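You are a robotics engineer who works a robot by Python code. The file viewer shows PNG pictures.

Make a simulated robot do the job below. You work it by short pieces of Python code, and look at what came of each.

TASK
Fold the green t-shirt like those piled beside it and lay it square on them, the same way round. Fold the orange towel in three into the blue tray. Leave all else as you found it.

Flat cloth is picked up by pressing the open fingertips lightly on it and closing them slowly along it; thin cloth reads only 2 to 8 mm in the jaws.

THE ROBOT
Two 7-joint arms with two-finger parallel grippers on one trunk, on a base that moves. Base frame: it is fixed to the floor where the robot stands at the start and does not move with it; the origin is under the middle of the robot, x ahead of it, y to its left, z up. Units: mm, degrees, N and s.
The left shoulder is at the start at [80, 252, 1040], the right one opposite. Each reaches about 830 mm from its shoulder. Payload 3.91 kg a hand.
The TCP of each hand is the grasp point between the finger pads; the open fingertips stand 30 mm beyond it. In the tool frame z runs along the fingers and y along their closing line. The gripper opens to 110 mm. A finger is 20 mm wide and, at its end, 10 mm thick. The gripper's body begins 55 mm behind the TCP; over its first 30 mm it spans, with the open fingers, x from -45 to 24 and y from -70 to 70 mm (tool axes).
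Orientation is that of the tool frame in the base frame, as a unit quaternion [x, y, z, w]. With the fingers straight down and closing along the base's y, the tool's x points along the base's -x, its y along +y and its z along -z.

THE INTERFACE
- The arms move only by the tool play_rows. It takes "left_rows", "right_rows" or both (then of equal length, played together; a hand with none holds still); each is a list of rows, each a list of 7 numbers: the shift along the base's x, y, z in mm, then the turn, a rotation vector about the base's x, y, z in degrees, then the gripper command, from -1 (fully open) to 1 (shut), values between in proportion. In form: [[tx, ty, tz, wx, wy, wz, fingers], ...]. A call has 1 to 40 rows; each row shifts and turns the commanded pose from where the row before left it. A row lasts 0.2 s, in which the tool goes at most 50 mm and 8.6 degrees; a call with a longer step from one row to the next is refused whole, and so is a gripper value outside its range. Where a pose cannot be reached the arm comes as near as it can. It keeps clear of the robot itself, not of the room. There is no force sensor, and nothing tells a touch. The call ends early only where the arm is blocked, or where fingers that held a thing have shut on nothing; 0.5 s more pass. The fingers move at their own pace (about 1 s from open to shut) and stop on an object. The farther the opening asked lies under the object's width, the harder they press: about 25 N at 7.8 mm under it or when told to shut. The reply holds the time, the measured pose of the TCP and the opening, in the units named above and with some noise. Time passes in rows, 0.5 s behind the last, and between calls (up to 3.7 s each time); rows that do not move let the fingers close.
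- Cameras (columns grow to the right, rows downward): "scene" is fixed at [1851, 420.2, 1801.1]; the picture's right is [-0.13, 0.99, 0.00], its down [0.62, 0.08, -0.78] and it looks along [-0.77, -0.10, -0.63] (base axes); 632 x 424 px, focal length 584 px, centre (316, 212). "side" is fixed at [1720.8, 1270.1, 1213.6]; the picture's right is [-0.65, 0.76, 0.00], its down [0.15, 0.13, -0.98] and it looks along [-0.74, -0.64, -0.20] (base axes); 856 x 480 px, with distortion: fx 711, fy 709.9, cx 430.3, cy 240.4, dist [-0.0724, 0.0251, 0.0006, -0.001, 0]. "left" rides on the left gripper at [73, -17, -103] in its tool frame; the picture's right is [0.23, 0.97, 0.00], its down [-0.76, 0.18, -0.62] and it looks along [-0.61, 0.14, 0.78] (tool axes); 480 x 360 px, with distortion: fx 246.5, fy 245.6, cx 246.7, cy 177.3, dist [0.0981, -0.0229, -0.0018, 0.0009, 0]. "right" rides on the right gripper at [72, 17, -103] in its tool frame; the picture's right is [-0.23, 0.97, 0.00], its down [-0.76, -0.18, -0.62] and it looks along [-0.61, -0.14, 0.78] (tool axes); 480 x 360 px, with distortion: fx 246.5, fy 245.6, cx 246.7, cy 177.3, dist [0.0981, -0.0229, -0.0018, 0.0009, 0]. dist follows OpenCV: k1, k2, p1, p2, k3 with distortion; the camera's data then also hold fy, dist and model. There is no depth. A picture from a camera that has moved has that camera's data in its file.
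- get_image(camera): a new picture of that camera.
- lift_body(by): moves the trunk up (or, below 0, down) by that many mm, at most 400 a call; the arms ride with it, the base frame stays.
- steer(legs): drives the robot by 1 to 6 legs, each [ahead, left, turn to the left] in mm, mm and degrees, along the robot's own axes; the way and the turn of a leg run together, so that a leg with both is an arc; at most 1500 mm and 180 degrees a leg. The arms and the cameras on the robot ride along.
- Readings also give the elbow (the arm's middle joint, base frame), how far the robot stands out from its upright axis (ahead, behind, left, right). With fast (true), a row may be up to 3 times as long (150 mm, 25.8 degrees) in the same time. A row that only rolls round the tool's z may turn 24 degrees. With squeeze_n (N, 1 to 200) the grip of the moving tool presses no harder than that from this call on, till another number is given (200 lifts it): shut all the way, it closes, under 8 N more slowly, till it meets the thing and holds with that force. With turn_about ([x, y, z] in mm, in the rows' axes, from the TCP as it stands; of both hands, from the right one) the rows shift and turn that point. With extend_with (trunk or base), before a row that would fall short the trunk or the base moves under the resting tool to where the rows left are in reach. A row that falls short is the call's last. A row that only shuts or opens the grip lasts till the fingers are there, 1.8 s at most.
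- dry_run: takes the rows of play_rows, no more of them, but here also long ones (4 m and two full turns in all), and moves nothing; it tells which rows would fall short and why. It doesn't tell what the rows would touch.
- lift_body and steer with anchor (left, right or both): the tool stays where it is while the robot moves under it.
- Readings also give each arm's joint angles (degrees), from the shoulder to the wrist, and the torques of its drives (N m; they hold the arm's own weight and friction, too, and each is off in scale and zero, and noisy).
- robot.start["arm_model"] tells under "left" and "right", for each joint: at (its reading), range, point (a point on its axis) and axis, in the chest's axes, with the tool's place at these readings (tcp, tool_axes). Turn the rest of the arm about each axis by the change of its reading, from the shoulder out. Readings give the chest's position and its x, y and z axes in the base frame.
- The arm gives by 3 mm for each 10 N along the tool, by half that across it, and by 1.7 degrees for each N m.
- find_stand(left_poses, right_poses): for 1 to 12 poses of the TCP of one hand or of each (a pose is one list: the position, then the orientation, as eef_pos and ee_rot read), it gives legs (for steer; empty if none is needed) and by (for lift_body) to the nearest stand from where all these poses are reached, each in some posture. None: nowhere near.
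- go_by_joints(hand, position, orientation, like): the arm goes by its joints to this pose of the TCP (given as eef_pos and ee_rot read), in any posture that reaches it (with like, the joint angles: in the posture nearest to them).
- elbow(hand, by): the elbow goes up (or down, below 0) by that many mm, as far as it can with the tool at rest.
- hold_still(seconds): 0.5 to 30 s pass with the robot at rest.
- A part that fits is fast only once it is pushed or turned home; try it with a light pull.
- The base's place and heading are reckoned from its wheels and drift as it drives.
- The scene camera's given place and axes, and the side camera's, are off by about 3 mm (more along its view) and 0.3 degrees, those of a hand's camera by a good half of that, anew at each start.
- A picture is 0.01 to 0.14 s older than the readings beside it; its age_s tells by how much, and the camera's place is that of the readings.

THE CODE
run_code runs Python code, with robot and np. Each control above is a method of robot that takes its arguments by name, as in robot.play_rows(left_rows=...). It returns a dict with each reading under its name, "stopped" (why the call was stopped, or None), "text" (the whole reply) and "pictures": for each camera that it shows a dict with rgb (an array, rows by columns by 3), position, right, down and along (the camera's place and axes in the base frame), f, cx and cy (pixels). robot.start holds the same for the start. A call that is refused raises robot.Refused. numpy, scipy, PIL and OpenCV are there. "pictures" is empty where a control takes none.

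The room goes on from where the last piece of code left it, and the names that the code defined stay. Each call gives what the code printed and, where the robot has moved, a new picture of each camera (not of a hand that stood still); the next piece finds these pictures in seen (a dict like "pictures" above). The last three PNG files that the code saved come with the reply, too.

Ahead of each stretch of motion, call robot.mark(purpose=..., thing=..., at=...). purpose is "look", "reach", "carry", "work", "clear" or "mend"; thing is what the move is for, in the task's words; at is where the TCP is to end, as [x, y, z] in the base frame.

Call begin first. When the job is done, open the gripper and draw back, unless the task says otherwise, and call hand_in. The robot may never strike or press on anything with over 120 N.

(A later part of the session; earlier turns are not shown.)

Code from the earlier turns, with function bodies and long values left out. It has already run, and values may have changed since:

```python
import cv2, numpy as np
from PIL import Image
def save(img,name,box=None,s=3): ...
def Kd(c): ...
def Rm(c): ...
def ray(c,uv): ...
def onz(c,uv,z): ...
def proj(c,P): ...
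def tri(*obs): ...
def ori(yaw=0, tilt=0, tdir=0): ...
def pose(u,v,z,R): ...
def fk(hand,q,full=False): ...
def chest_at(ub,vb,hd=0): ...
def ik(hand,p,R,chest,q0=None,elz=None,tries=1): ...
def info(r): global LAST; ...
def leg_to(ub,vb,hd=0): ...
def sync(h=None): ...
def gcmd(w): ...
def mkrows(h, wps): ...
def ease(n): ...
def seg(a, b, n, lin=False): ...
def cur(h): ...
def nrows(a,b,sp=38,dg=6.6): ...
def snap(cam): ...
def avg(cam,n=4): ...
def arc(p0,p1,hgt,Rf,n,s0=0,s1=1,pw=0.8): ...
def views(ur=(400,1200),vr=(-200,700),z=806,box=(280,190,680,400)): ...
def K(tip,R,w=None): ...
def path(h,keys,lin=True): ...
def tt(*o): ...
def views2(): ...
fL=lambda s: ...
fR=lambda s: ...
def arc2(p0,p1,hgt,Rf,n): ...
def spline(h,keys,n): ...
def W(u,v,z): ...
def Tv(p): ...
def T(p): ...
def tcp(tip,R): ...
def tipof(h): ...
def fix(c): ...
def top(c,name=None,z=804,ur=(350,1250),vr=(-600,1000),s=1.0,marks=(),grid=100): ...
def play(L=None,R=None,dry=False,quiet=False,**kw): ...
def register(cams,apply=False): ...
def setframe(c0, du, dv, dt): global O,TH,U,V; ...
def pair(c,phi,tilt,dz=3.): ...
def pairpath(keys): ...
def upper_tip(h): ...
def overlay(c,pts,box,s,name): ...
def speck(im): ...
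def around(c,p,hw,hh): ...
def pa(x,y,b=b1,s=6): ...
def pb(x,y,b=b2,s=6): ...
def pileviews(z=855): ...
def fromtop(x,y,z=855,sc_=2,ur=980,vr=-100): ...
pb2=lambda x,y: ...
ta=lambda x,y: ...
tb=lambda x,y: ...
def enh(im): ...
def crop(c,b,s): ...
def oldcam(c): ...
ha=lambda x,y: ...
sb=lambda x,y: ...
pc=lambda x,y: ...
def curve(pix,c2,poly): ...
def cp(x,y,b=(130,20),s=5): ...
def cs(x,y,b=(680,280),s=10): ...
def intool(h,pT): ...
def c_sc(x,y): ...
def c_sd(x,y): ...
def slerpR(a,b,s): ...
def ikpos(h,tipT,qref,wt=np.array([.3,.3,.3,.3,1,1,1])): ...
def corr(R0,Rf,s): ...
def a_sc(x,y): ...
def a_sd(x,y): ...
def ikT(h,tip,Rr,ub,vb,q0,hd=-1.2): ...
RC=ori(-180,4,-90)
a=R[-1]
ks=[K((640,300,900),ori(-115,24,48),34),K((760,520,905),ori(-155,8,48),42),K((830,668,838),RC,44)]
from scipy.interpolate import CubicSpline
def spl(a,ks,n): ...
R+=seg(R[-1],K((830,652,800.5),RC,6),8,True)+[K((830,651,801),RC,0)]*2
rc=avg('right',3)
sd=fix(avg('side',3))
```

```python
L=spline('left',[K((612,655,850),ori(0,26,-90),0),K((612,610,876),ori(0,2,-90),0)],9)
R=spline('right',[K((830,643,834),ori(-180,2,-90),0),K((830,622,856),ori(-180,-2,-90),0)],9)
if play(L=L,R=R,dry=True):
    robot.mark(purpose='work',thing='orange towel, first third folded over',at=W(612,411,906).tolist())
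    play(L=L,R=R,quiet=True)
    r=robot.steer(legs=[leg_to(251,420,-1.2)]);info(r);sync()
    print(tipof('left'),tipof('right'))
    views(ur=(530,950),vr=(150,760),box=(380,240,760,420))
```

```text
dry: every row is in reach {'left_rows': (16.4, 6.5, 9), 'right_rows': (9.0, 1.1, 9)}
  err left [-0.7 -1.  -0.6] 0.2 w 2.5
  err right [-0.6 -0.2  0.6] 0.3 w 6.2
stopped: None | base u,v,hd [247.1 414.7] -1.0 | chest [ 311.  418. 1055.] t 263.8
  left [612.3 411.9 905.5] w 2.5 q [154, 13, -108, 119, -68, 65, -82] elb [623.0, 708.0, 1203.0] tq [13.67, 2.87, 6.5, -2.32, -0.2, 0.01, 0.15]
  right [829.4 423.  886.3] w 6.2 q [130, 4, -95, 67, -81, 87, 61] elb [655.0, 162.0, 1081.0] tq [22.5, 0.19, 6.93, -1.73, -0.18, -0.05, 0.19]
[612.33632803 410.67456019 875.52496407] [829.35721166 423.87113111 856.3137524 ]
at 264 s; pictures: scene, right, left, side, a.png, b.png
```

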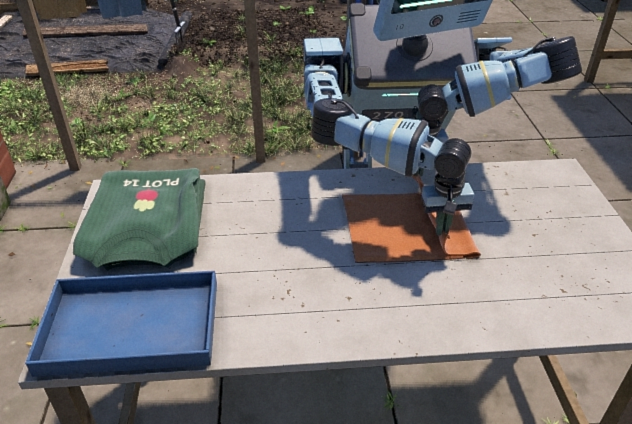

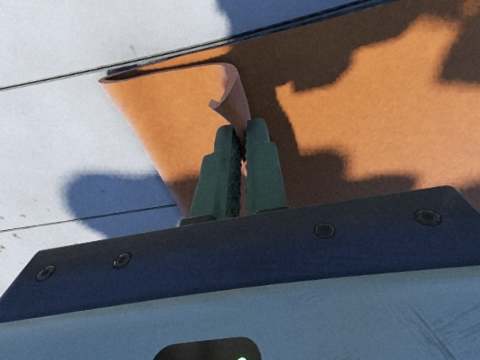

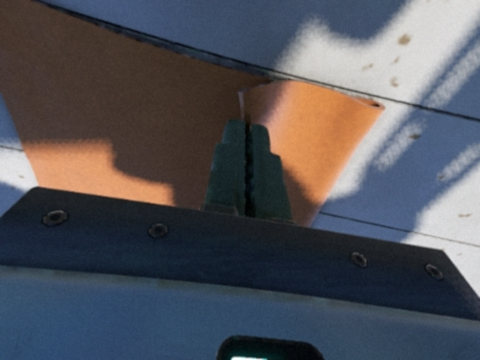

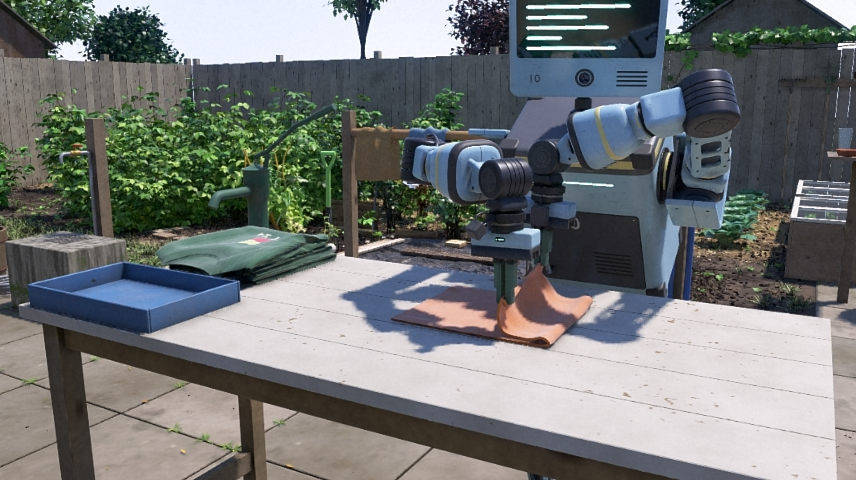

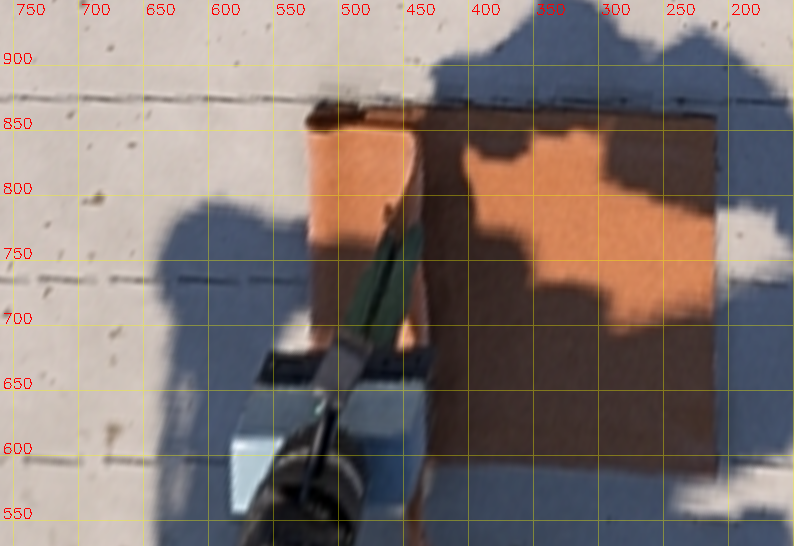

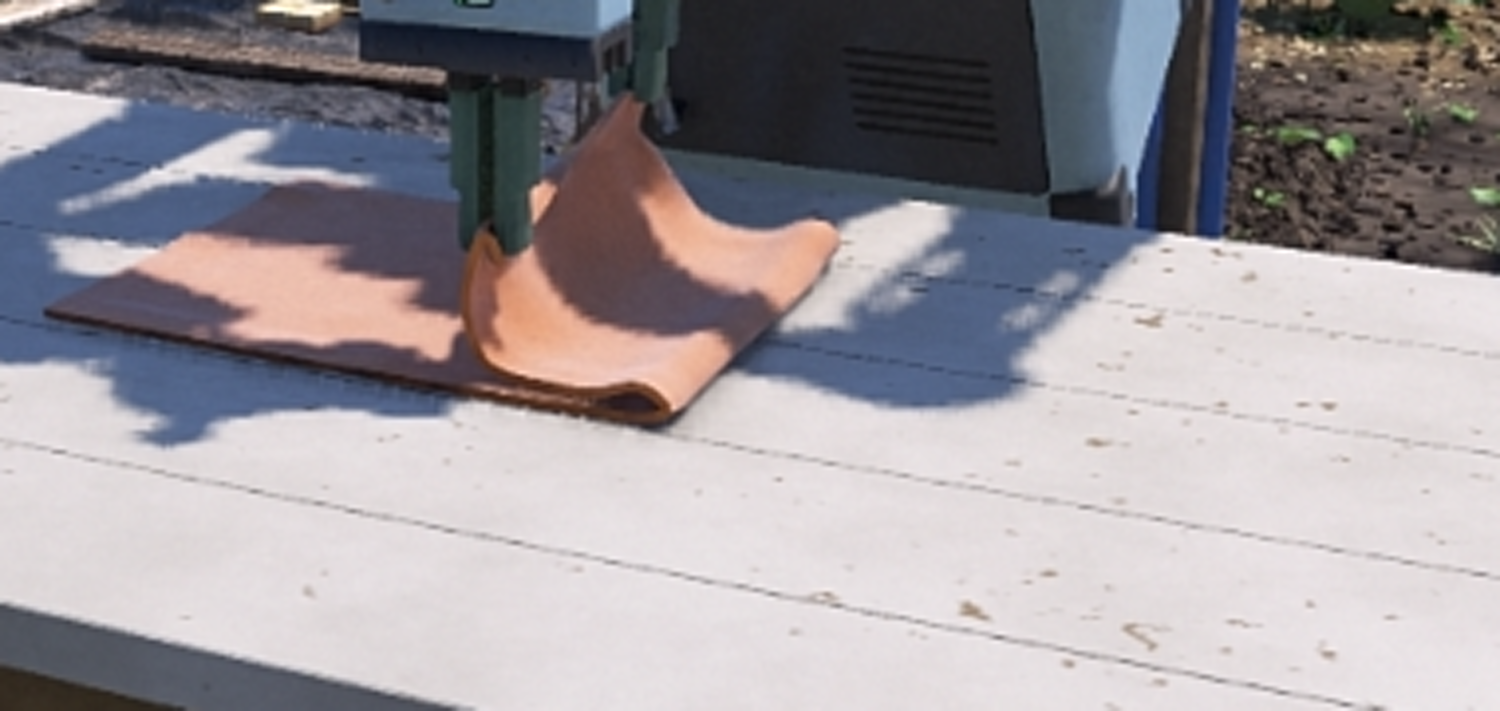

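```python
lc=avg('left',3);rc=avg('right',3)
print(register([lc,rc],apply=False))
A=top(lc,None,z=810,ur=(540,700),vr=(340,580),s=4,grid=20);B=top(rc,None,z=810,ur=(760,920),vr=(340,580),s=4,grid=20)
Image.fromarray(np.vstack([B,A])).save('a.png')
sd=fix(avg('side',3));sc=fix(avg('scene',4))
print(T(onz(sd,(380+672/3.947-.5,240+405/3.947-.5),810)).round(0),T(onz(sd,(380+838/3.947-.5,240+238/3.947-.5),810)).round(0))
for px in [(45,315),(278,185)]: print(T(onz(sd,(380+px[0]/3.947-.5,240+px[1]/3.947-.5),804)).round(0))
```

```text
reg [-4.7   3.6   0.61] score 0.594 median over v 0.462 at [717. 538.] 6651
(array([717.07983762, 537.80995339]), array([-4.69602219,  3.60377432,  0.61159277]))
[853. 520. 810.] [570. 510. 810.]
[858. 210. 804.]
[595. 199. 804.]
at 264 s; pictures: c.png, a.png
```

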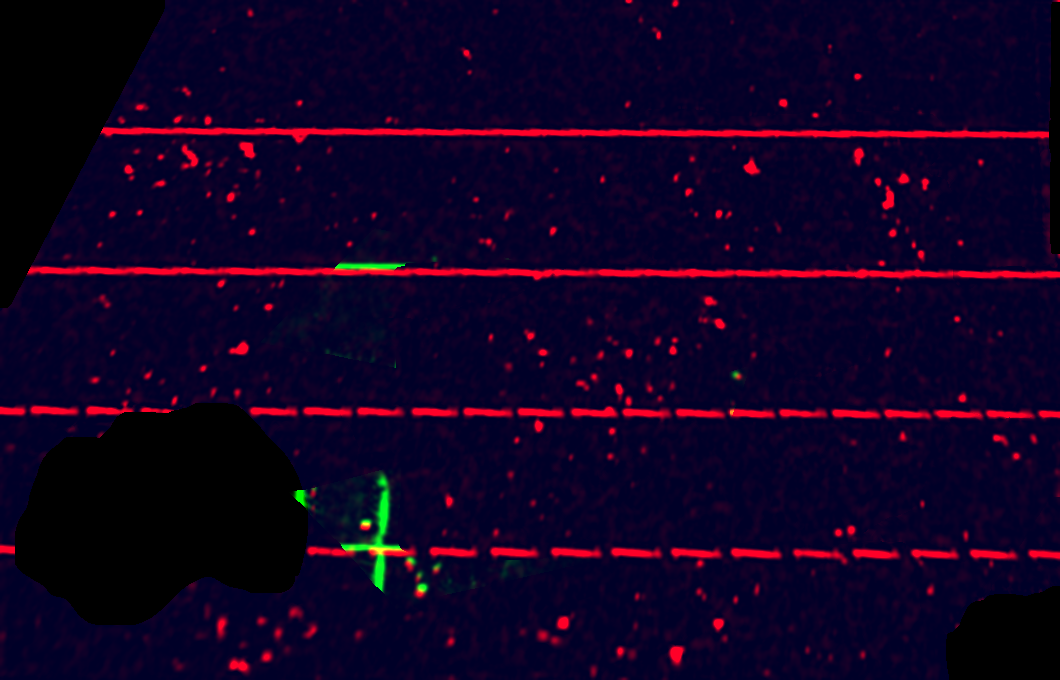

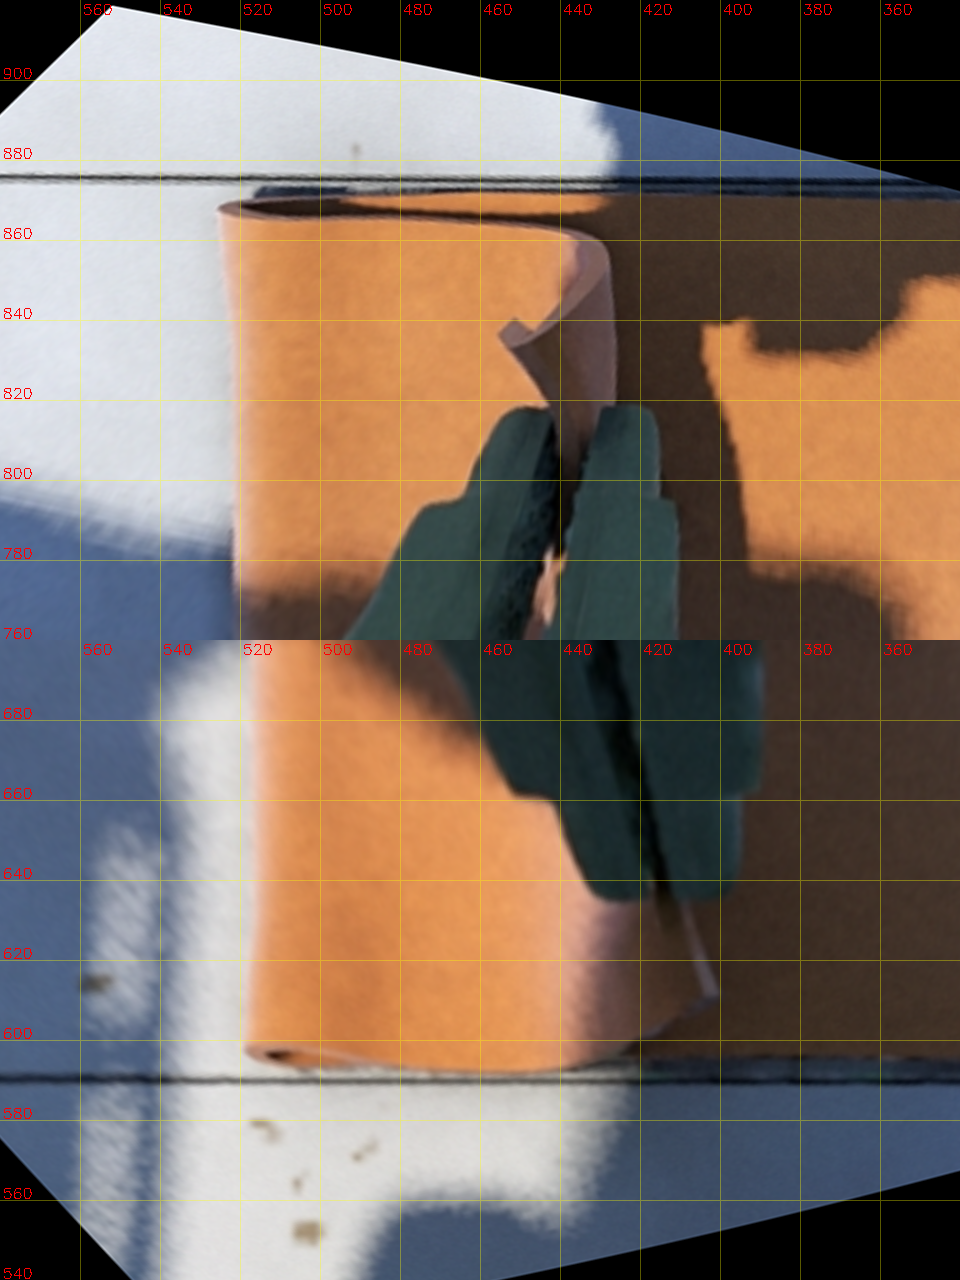

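```python
L=spline('left',[K((614,397,842),ori(0,-18,-90),0),K((616,381,815),ori(0,-36,-90),0)],8)
R=spline('right',[K((833,415,834),ori(-180,-22,-90),0),K((836,408,818),ori(-180,-40,-90),0)],8)
L+=seg(L[-1],K((616,379,818),ori(0,-36,-90),16),3,True);R+=seg(R[-1],K((836,407,820),ori(-180,-40,-90),20),3,True)
L+=seg(L[-1],K((616,360,820),ori(0,-34,-90),16),4,True);R+=seg(R[-1],K((836,368,819),ori(-180,-40,-90),16),4,True)
L+=seg(L[-1],K((622,368,865),ori(0,-20,-90),26),4,True);R+=seg(R[-1],K((834,362,865),ori(-180,-26,-90),26),4,True)
if play(L=L,R=R,dry=True):
    robot.mark(purpose='work',thing='orange towel, first third laid down',at=W(*L[7][0]).tolist())
    play(L=L[:8],R=R[:8],quiet=True)
    robot.mark(purpose='clear',thing='orange towel',at=W(*L[-1][0]).tolist())
    play(L=L[8:],R=R[8:])
    views(ur=(530,950),vr=(150,660),box=(360,240,660,380))
    lc=avg('left',3);rc=avg('right',3)
    A=top(lc,None,z=809,ur=(540,700),vr=(300,560),s=4,grid=20);B=top(rc,None,z=809,ur=(760,920),vr=(300,560),s=4,grid=20)
    Image.fromarray(np.vstack([B,A])).save('c.png')
```

```text
dry: left hand would fall short: row 8 (row 8: the arm would meet the robot's body; short by 6.0 mm and 3.0 degrees; another posture of the arm reaches the last pose; with extend_with the robot looks for a place from which the rows are in reach) {'left_rows': (12.9, 6.3, 19), 'right_rows': (12.5, 6.3, 19)}
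at 264 s; pictures: scene, side
```

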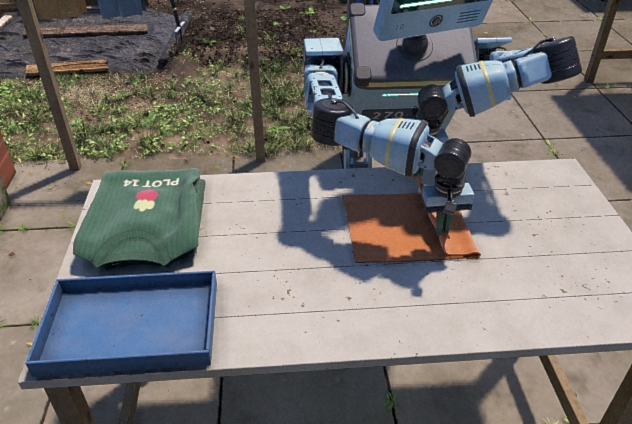

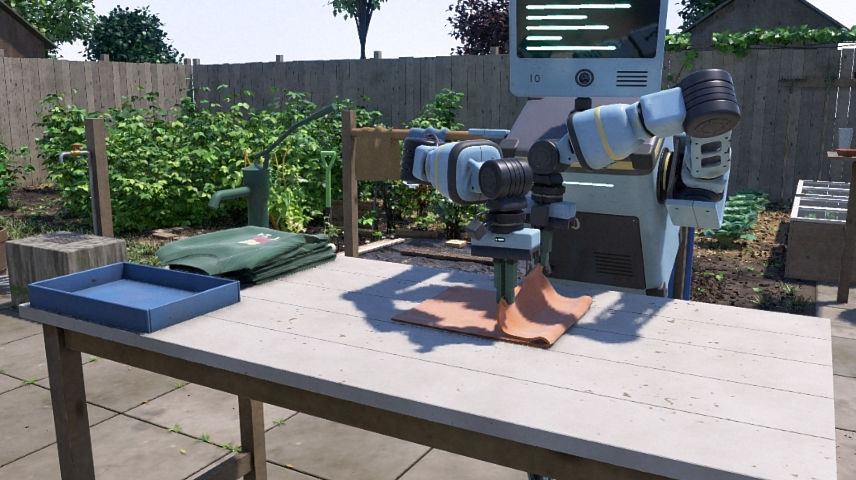

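```python
L=spline('left',[K((614,397,842),ori(0,-14,-90),0),K((616,382,813),ori(0,-26,-90),0)],8)
L+=seg(L[-1],K((616,380,816),ori(0,-25,-90),16),3,True)
L+=seg(L[-1],K((616,362,817),ori(0,-20,-90),16),4,True)
L+=seg(L[-1],K((622,368,865),ori(0,-10,-90),26),4,True)
if play(L=L,R=R,dry=True):
    robot.mark(purpose='work',thing='orange towel, first third laid down',at=W(*L[7][0]).tolist())
    play(L=L[:8],R=R[:8],quiet=True)
    robot.mark(purpose='clear',thing='orange towel',at=W(*L[-1][0]).tolist())
    play(L=L[8:],R=R[8:])
    views(ur=(530,950),vr=(150,660),box=(360,240,660,380))
    lc=avg('left',3);rc=avg('right',3)
    A=top(lc,None,z=809,ur=(540,700),vr=(300,560),s=4,grid=20);B=top(rc,None,z=809,ur=(760,920),vr=(300,560),s=4,grid=20)
    Image.fromarray(np.vstack([B,A])).save('c.png')
```

```text
dry: every row is in reach {'left_rows': (12.7, 5.0, 19), 'right_rows': (12.5, 6.3, 19)}
  err left [ 0.1 -1.2  1.4] 0.4 w 2.5
  err right [ 0.4 -1.7  1.1] 0.3 w 5.9
stopped: None | base u,v,hd [247.1 414.3] -1.0 | chest [ 311.  416. 1055.] t 269.7
  left [622.2 361.8 894.5] w 26.6 q [138, 0, -96, 103, -75, 91, -79] elb [655.0, 634.0, 1123.0] tq [14.67, 2.51, 7.21, -1.84, -0.2, 0.32, 0.09]
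  right [834.6 347.8 892.1] w 26.6 q [122, 27, -84, 82, -76, 74, 52] elb [631.0, 34.0, 1038.0] tq [21.09, -0.77, 7.57, 0.34, 0.29, -0.42, 0.2]
  err left [ 0.2 -0.9 -0. ] 0.2 w 26.6
  err right [ 0.6 -1.   0.1] 0.1 w 26.6
at 270 s; pictures: scene, right, left, side, a.png, b.png, c.png
```

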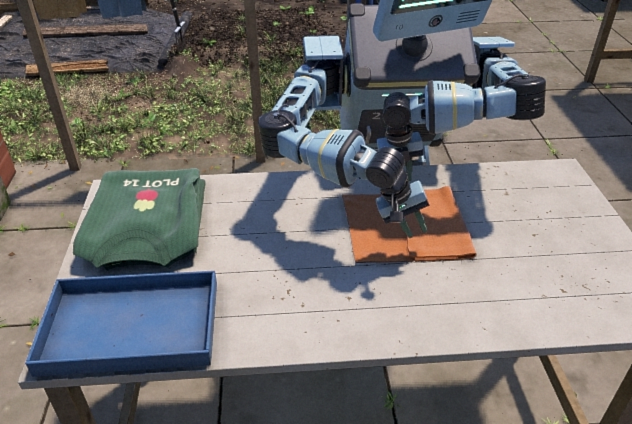

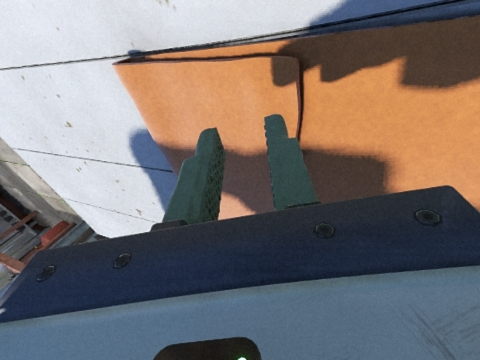

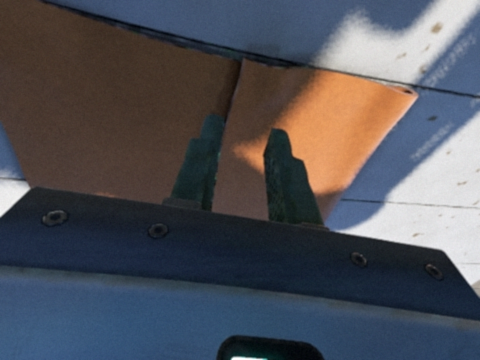

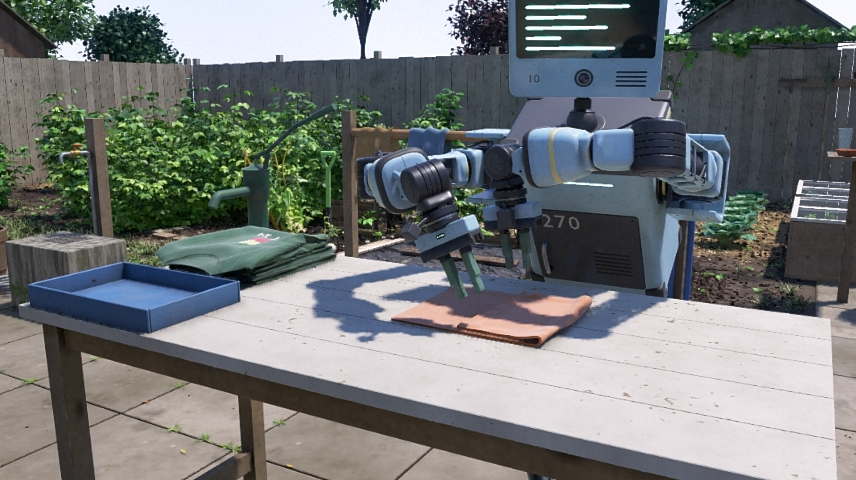

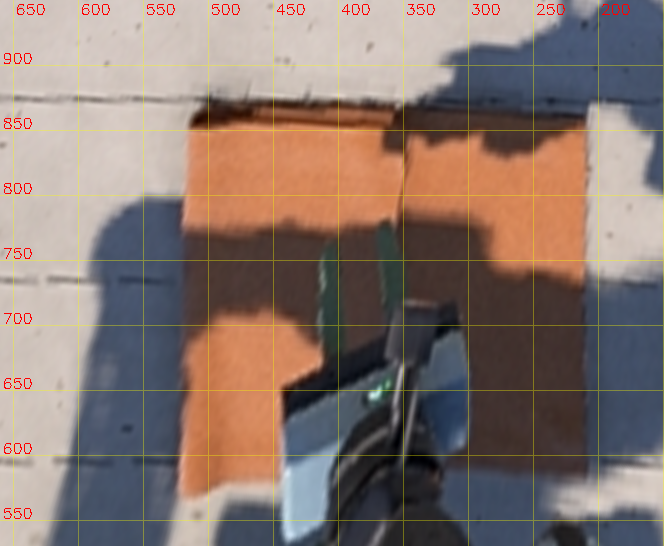

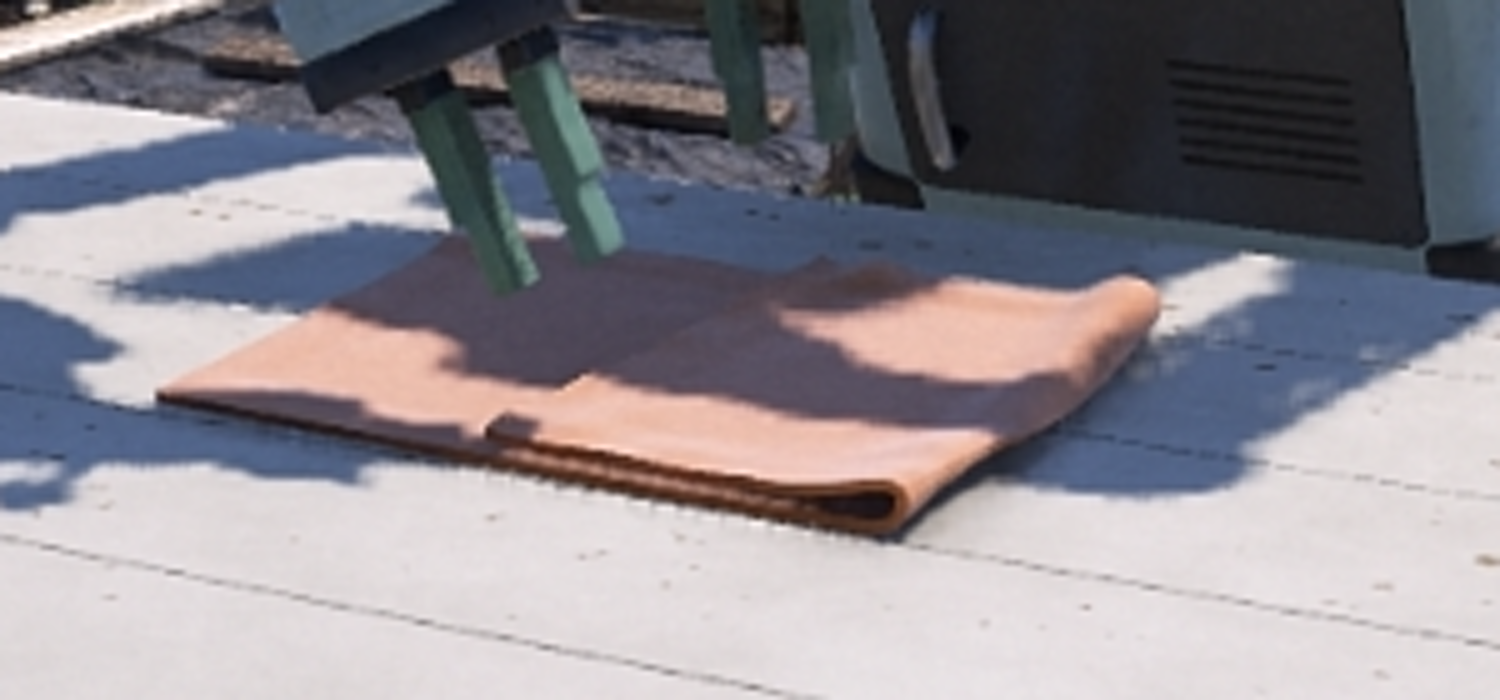

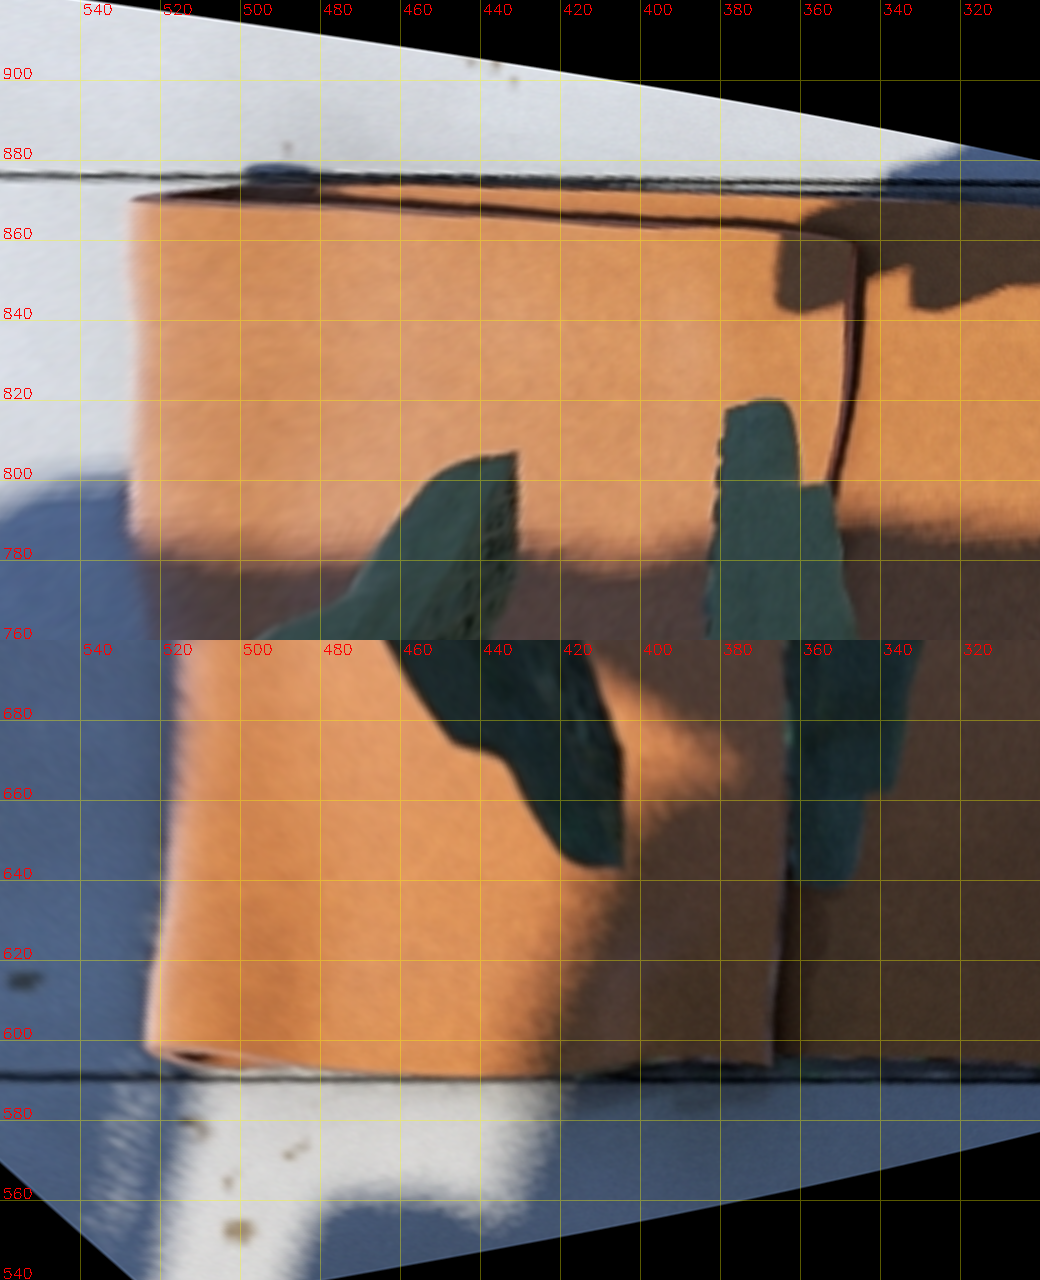

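```python
RLp=ori(0,7,-90);RRp=ori(-180,7,-90)
L=spline('left',[K((625,455,862),ori(0,2,-90),44),K((625,499,822),RLp,52)],9)
R=spline('right',[K((838,445,860),ori(-180,-4,-90),44),K((838,490,823),RRp,56)],9)
L+=seg(L[-1],K((625,500,800),RLp,52),4,True);R+=seg(R[-1],K((838,504,811),RRp,52),2,True);R+=seg(R[-1],K((838,505,803),RRp,52),2,True)
if play(L=L,R=R,dry=True):
    robot.mark(purpose='reach',thing='folded edge of the orange towel',at=W(*L[-1][0]).tolist())
    play(L=L,R=R)
    lc=avg('left',3);rc=avg('right',3)
    Image.fromarray(np.hstack([crop(lc,(130,20,370,230),4),crop(rc,(130,20,370,230),4)])).save('c.png')
    views(ur=(530,950),vr=(150,660),box=(360,240,660,380))
```

```text
dry: right hand would fall short: row 9, 10, 11 (row 9: the arm would meet the robot's body; short by 9.0 mm and 2.0 degrees; no clear posture reaches the last pose from here; it does with the base 71.0 mm ahead and 71.0 to the left; it does with the tool turned by [13.0, -7.0, 1.0] degrees about the base axes; with extend_with the robot looks for a place from which the rows are in reach) {'left_rows': (23.7, 3.2, 13), 'right_rows': (23.8, 5.9, 13)}
at 270 s; pictures: scene, side
```

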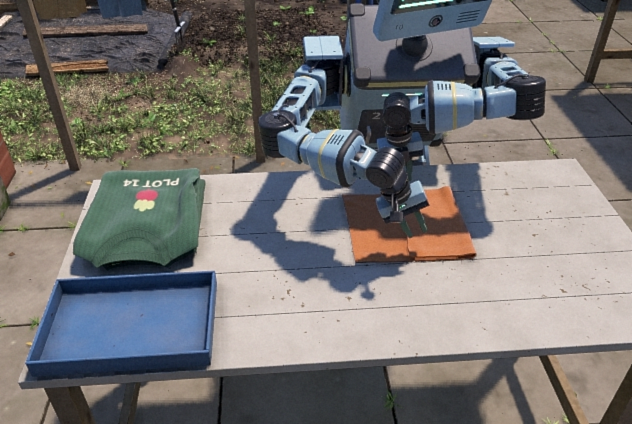

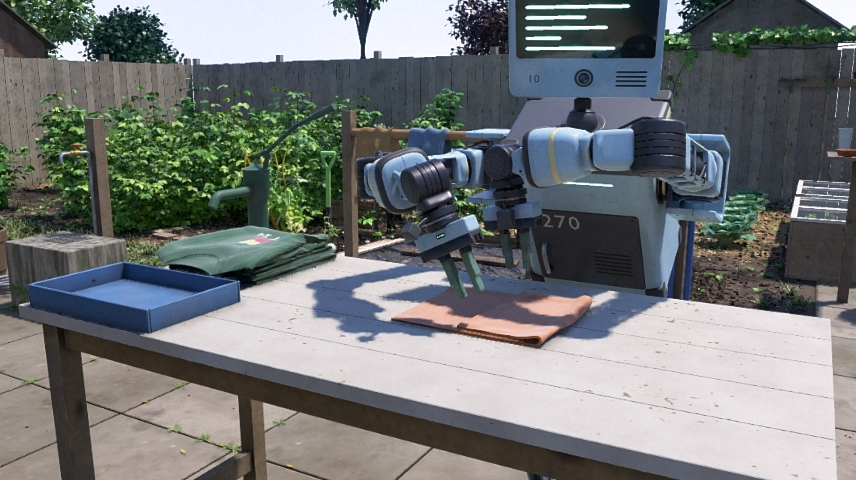

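```python
RLp=ori(0,4,-90);RRp=ori(-180,-1,-90)
L=spline('left',[K((625,455,862),ori(0,0,-90),44),K((625,497,824),RLp,52)],9)
R=spline('right',[K((838,445,860),ori(-180,-10,-90),44),K((838,486,826),RRp,56)],9)
L+=seg(L[-1],K((625,499,802),RLp,52),4,True);R+=seg(R[-1],K((838,501,814),RRp,52),2,True);R+=seg(R[-1],K((838,502,806.5),RRp,52),2,True)
if play(L=L,R=R,dry=True):
    robot.mark(purpose='reach',thing='folded edge of the orange towel',at=W(*L[-1][0]).tolist())
    play(L=L,R=R)
    lc=avg('left',3);rc=avg('right',3)
    Image.fromarray(np.hstack([crop(lc,(130,20,370,230),4),crop(rc,(130,20,370,230),4)])).save('c.png')
    views(ur=(530,950),vr=(150,660),box=(360,240,660,380))
```

```text
dry: every row is in reach {'left_rows': (23.5, 2.7, 13), 'right_rows': (23.1, 4.3, 13)}
stopped: None | base u,v,hd [247.1 414.3] -1.0 | chest [ 310.  416. 1055.] t 272.8
  left [625.4 499.9 831.8] w 52.4 q [130, 33, -101, 128, -91, 77, -84] elb [629.0, 817.0, 1071.0] tq [13.94, 1.29, 6.72, 0.03, -0.27, 0.06, 0.09]
  right [838.5 500.1 837.7] w 51.5 q [124, -12, -96, 45, -84, 85, 56] elb [644.0, 257.0, 1046.0] tq [21.1, -1.24, 5.28, -0.71, -0.07, -0.04, 0.2]
  err left [ 0.4 -1.2 -0.1] 0.3 w 52.4
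  err right [ 0.5 -1.4  1.2] 0.2 w 51.5
at 273 s; pictures: scene, right, left, side, c.png, a.png, b.png
```

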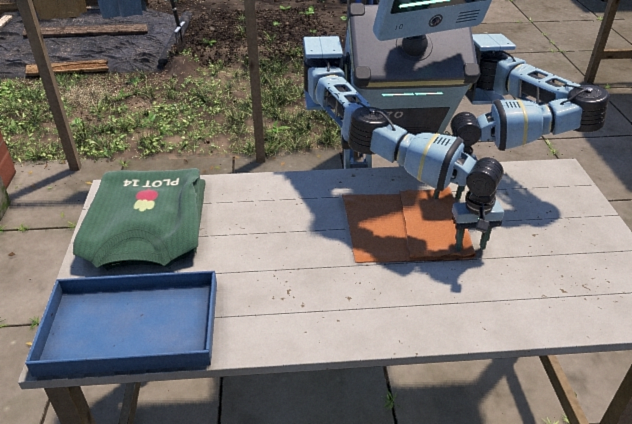

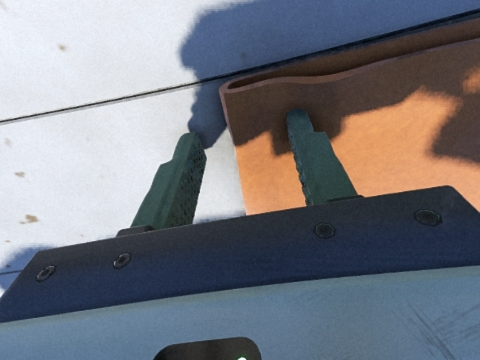

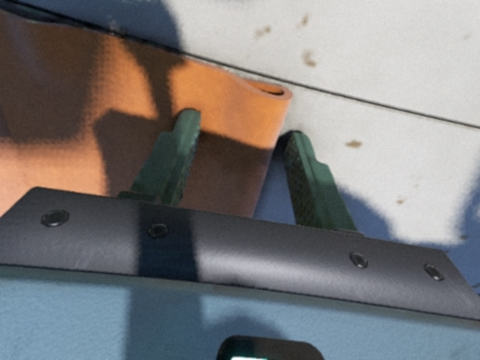

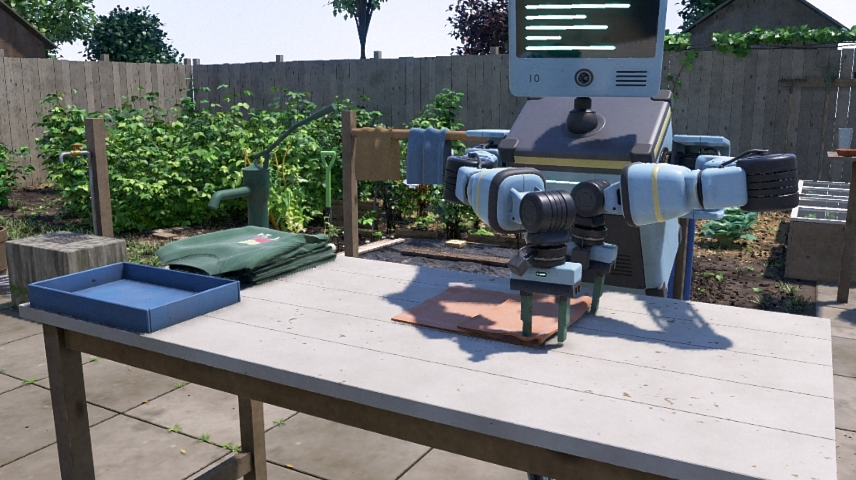

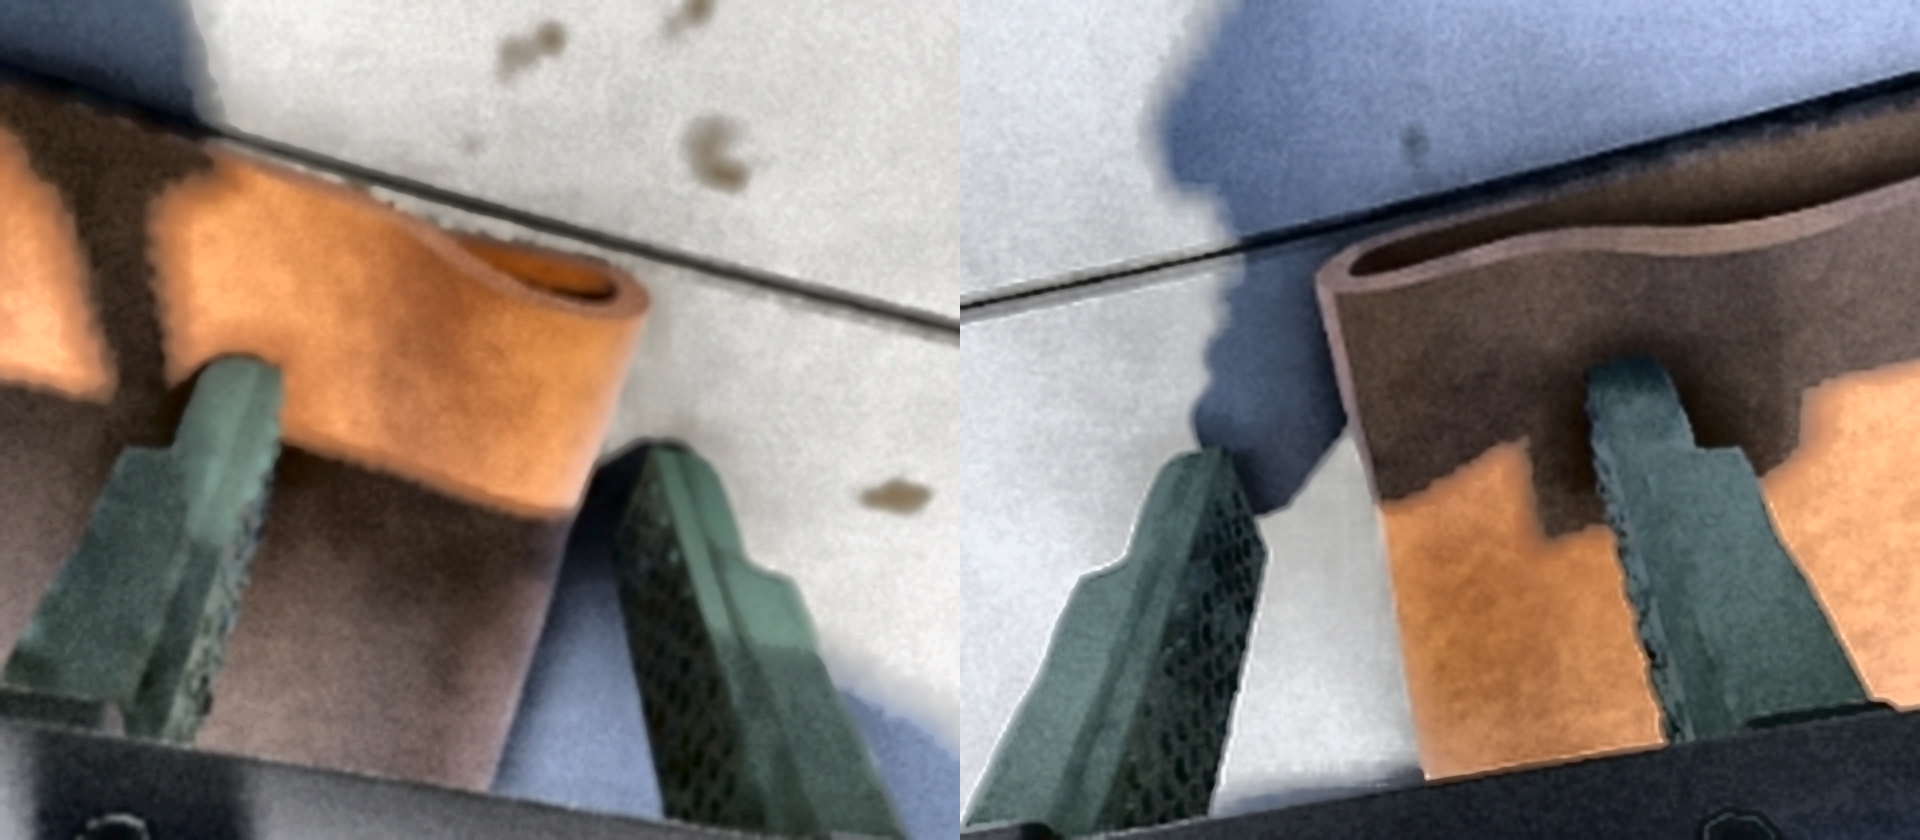

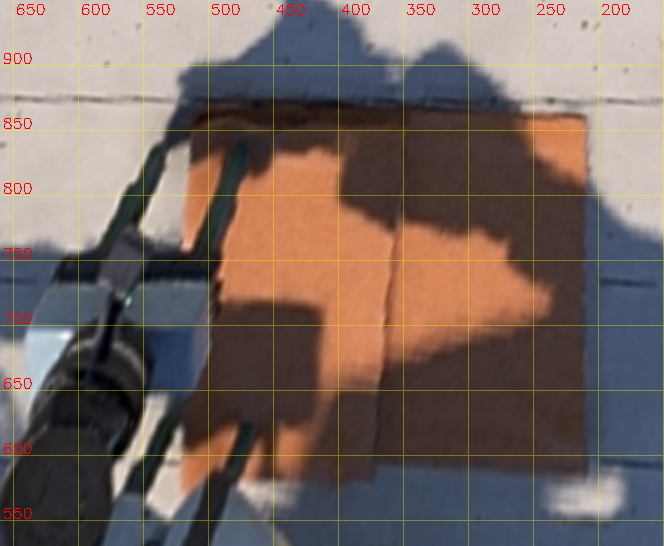

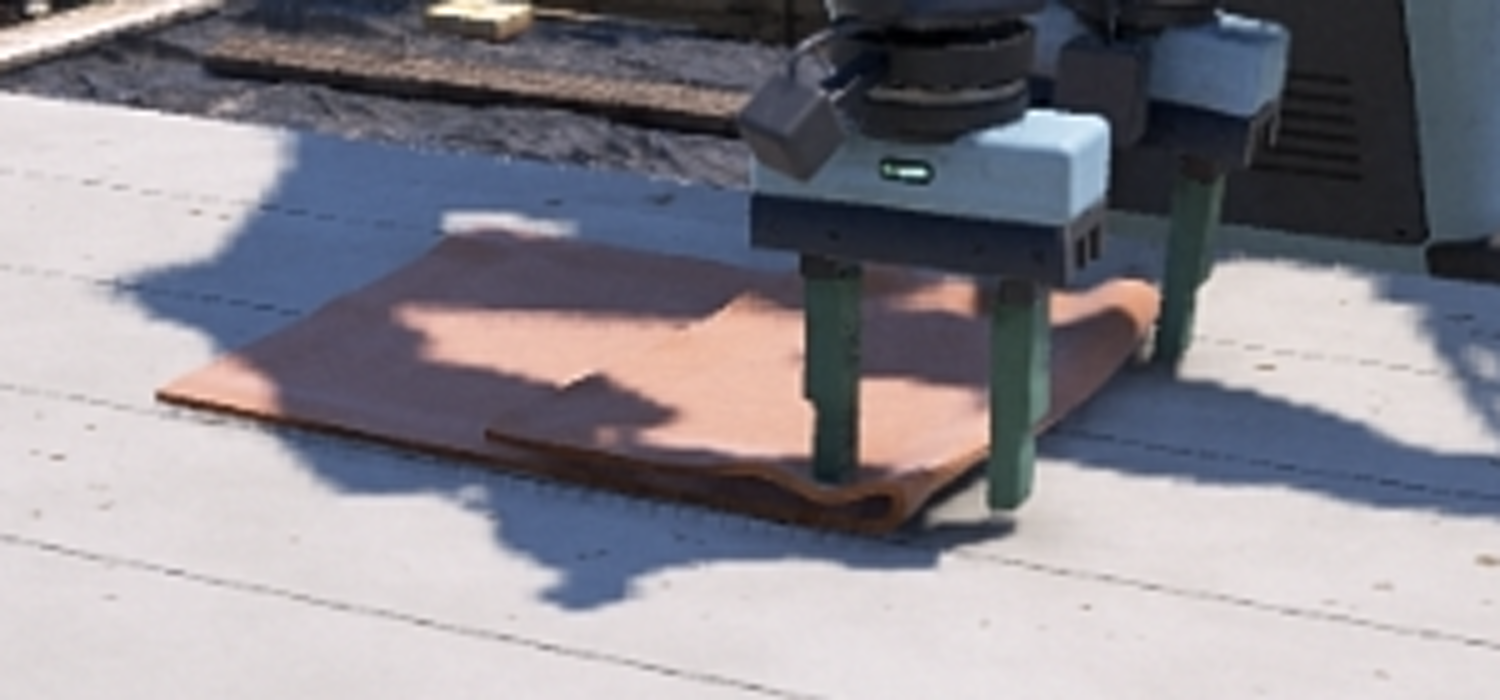

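```python
L=path('left',[(K((625,499,800.5),RLp,51),1),(K((625,480,801.3),RLp,13),8),(K((625,479,801.5),RLp,0),3)])
R=path('right',[(K((838,502,806),RRp,51),1),(K((838,483,805.5),RRp,13),8),(K((838,482,805.5),RRp,0),3)])
robot.mark(purpose='reach',thing='folded edge of the orange towel',at=W(*L[-1][0]).tolist())
play(L=L,R=R)
lc=avg('left',3);rc=avg('right',3)
Image.fromarray(np.hstack([crop(lc,(130,20,370,230),4),crop(rc,(130,20,370,230),4)])).save('c.png')
views(ur=(530,950),vr=(150,660),box=(360,240,660,380))
```

```text
stopped: None | base u,v,hd [247.1 414.3] -1.0 | chest [ 310.  416. 1055.] t 276.2
  left [625.1 480.6 832.4] w 9.5 q [129, 29, -100, 126, -91, 77, -82] elb [638.0, 799.0, 1070.0] tq [13.23, 0.16, 6.24, 0.13, -0.12, -0.17, 0.1]
  right [837.6 481.3 837.7] w 7.6 q [124, -8, -96, 51, -84, 85, 58] elb [649.0, 234.0, 1047.0] tq [19.68, 0.32, 4.48, -1.06, -0.48, 0.19, 0.22]
  err left [ 0.1 -0.5  1. ] 0.3 w 9.5
  err right [-0.4 -0.2  2.2] 0.1 w 7.6
at 276 s; pictures: scene, right, left, side, c.png, a.png, b.png
```

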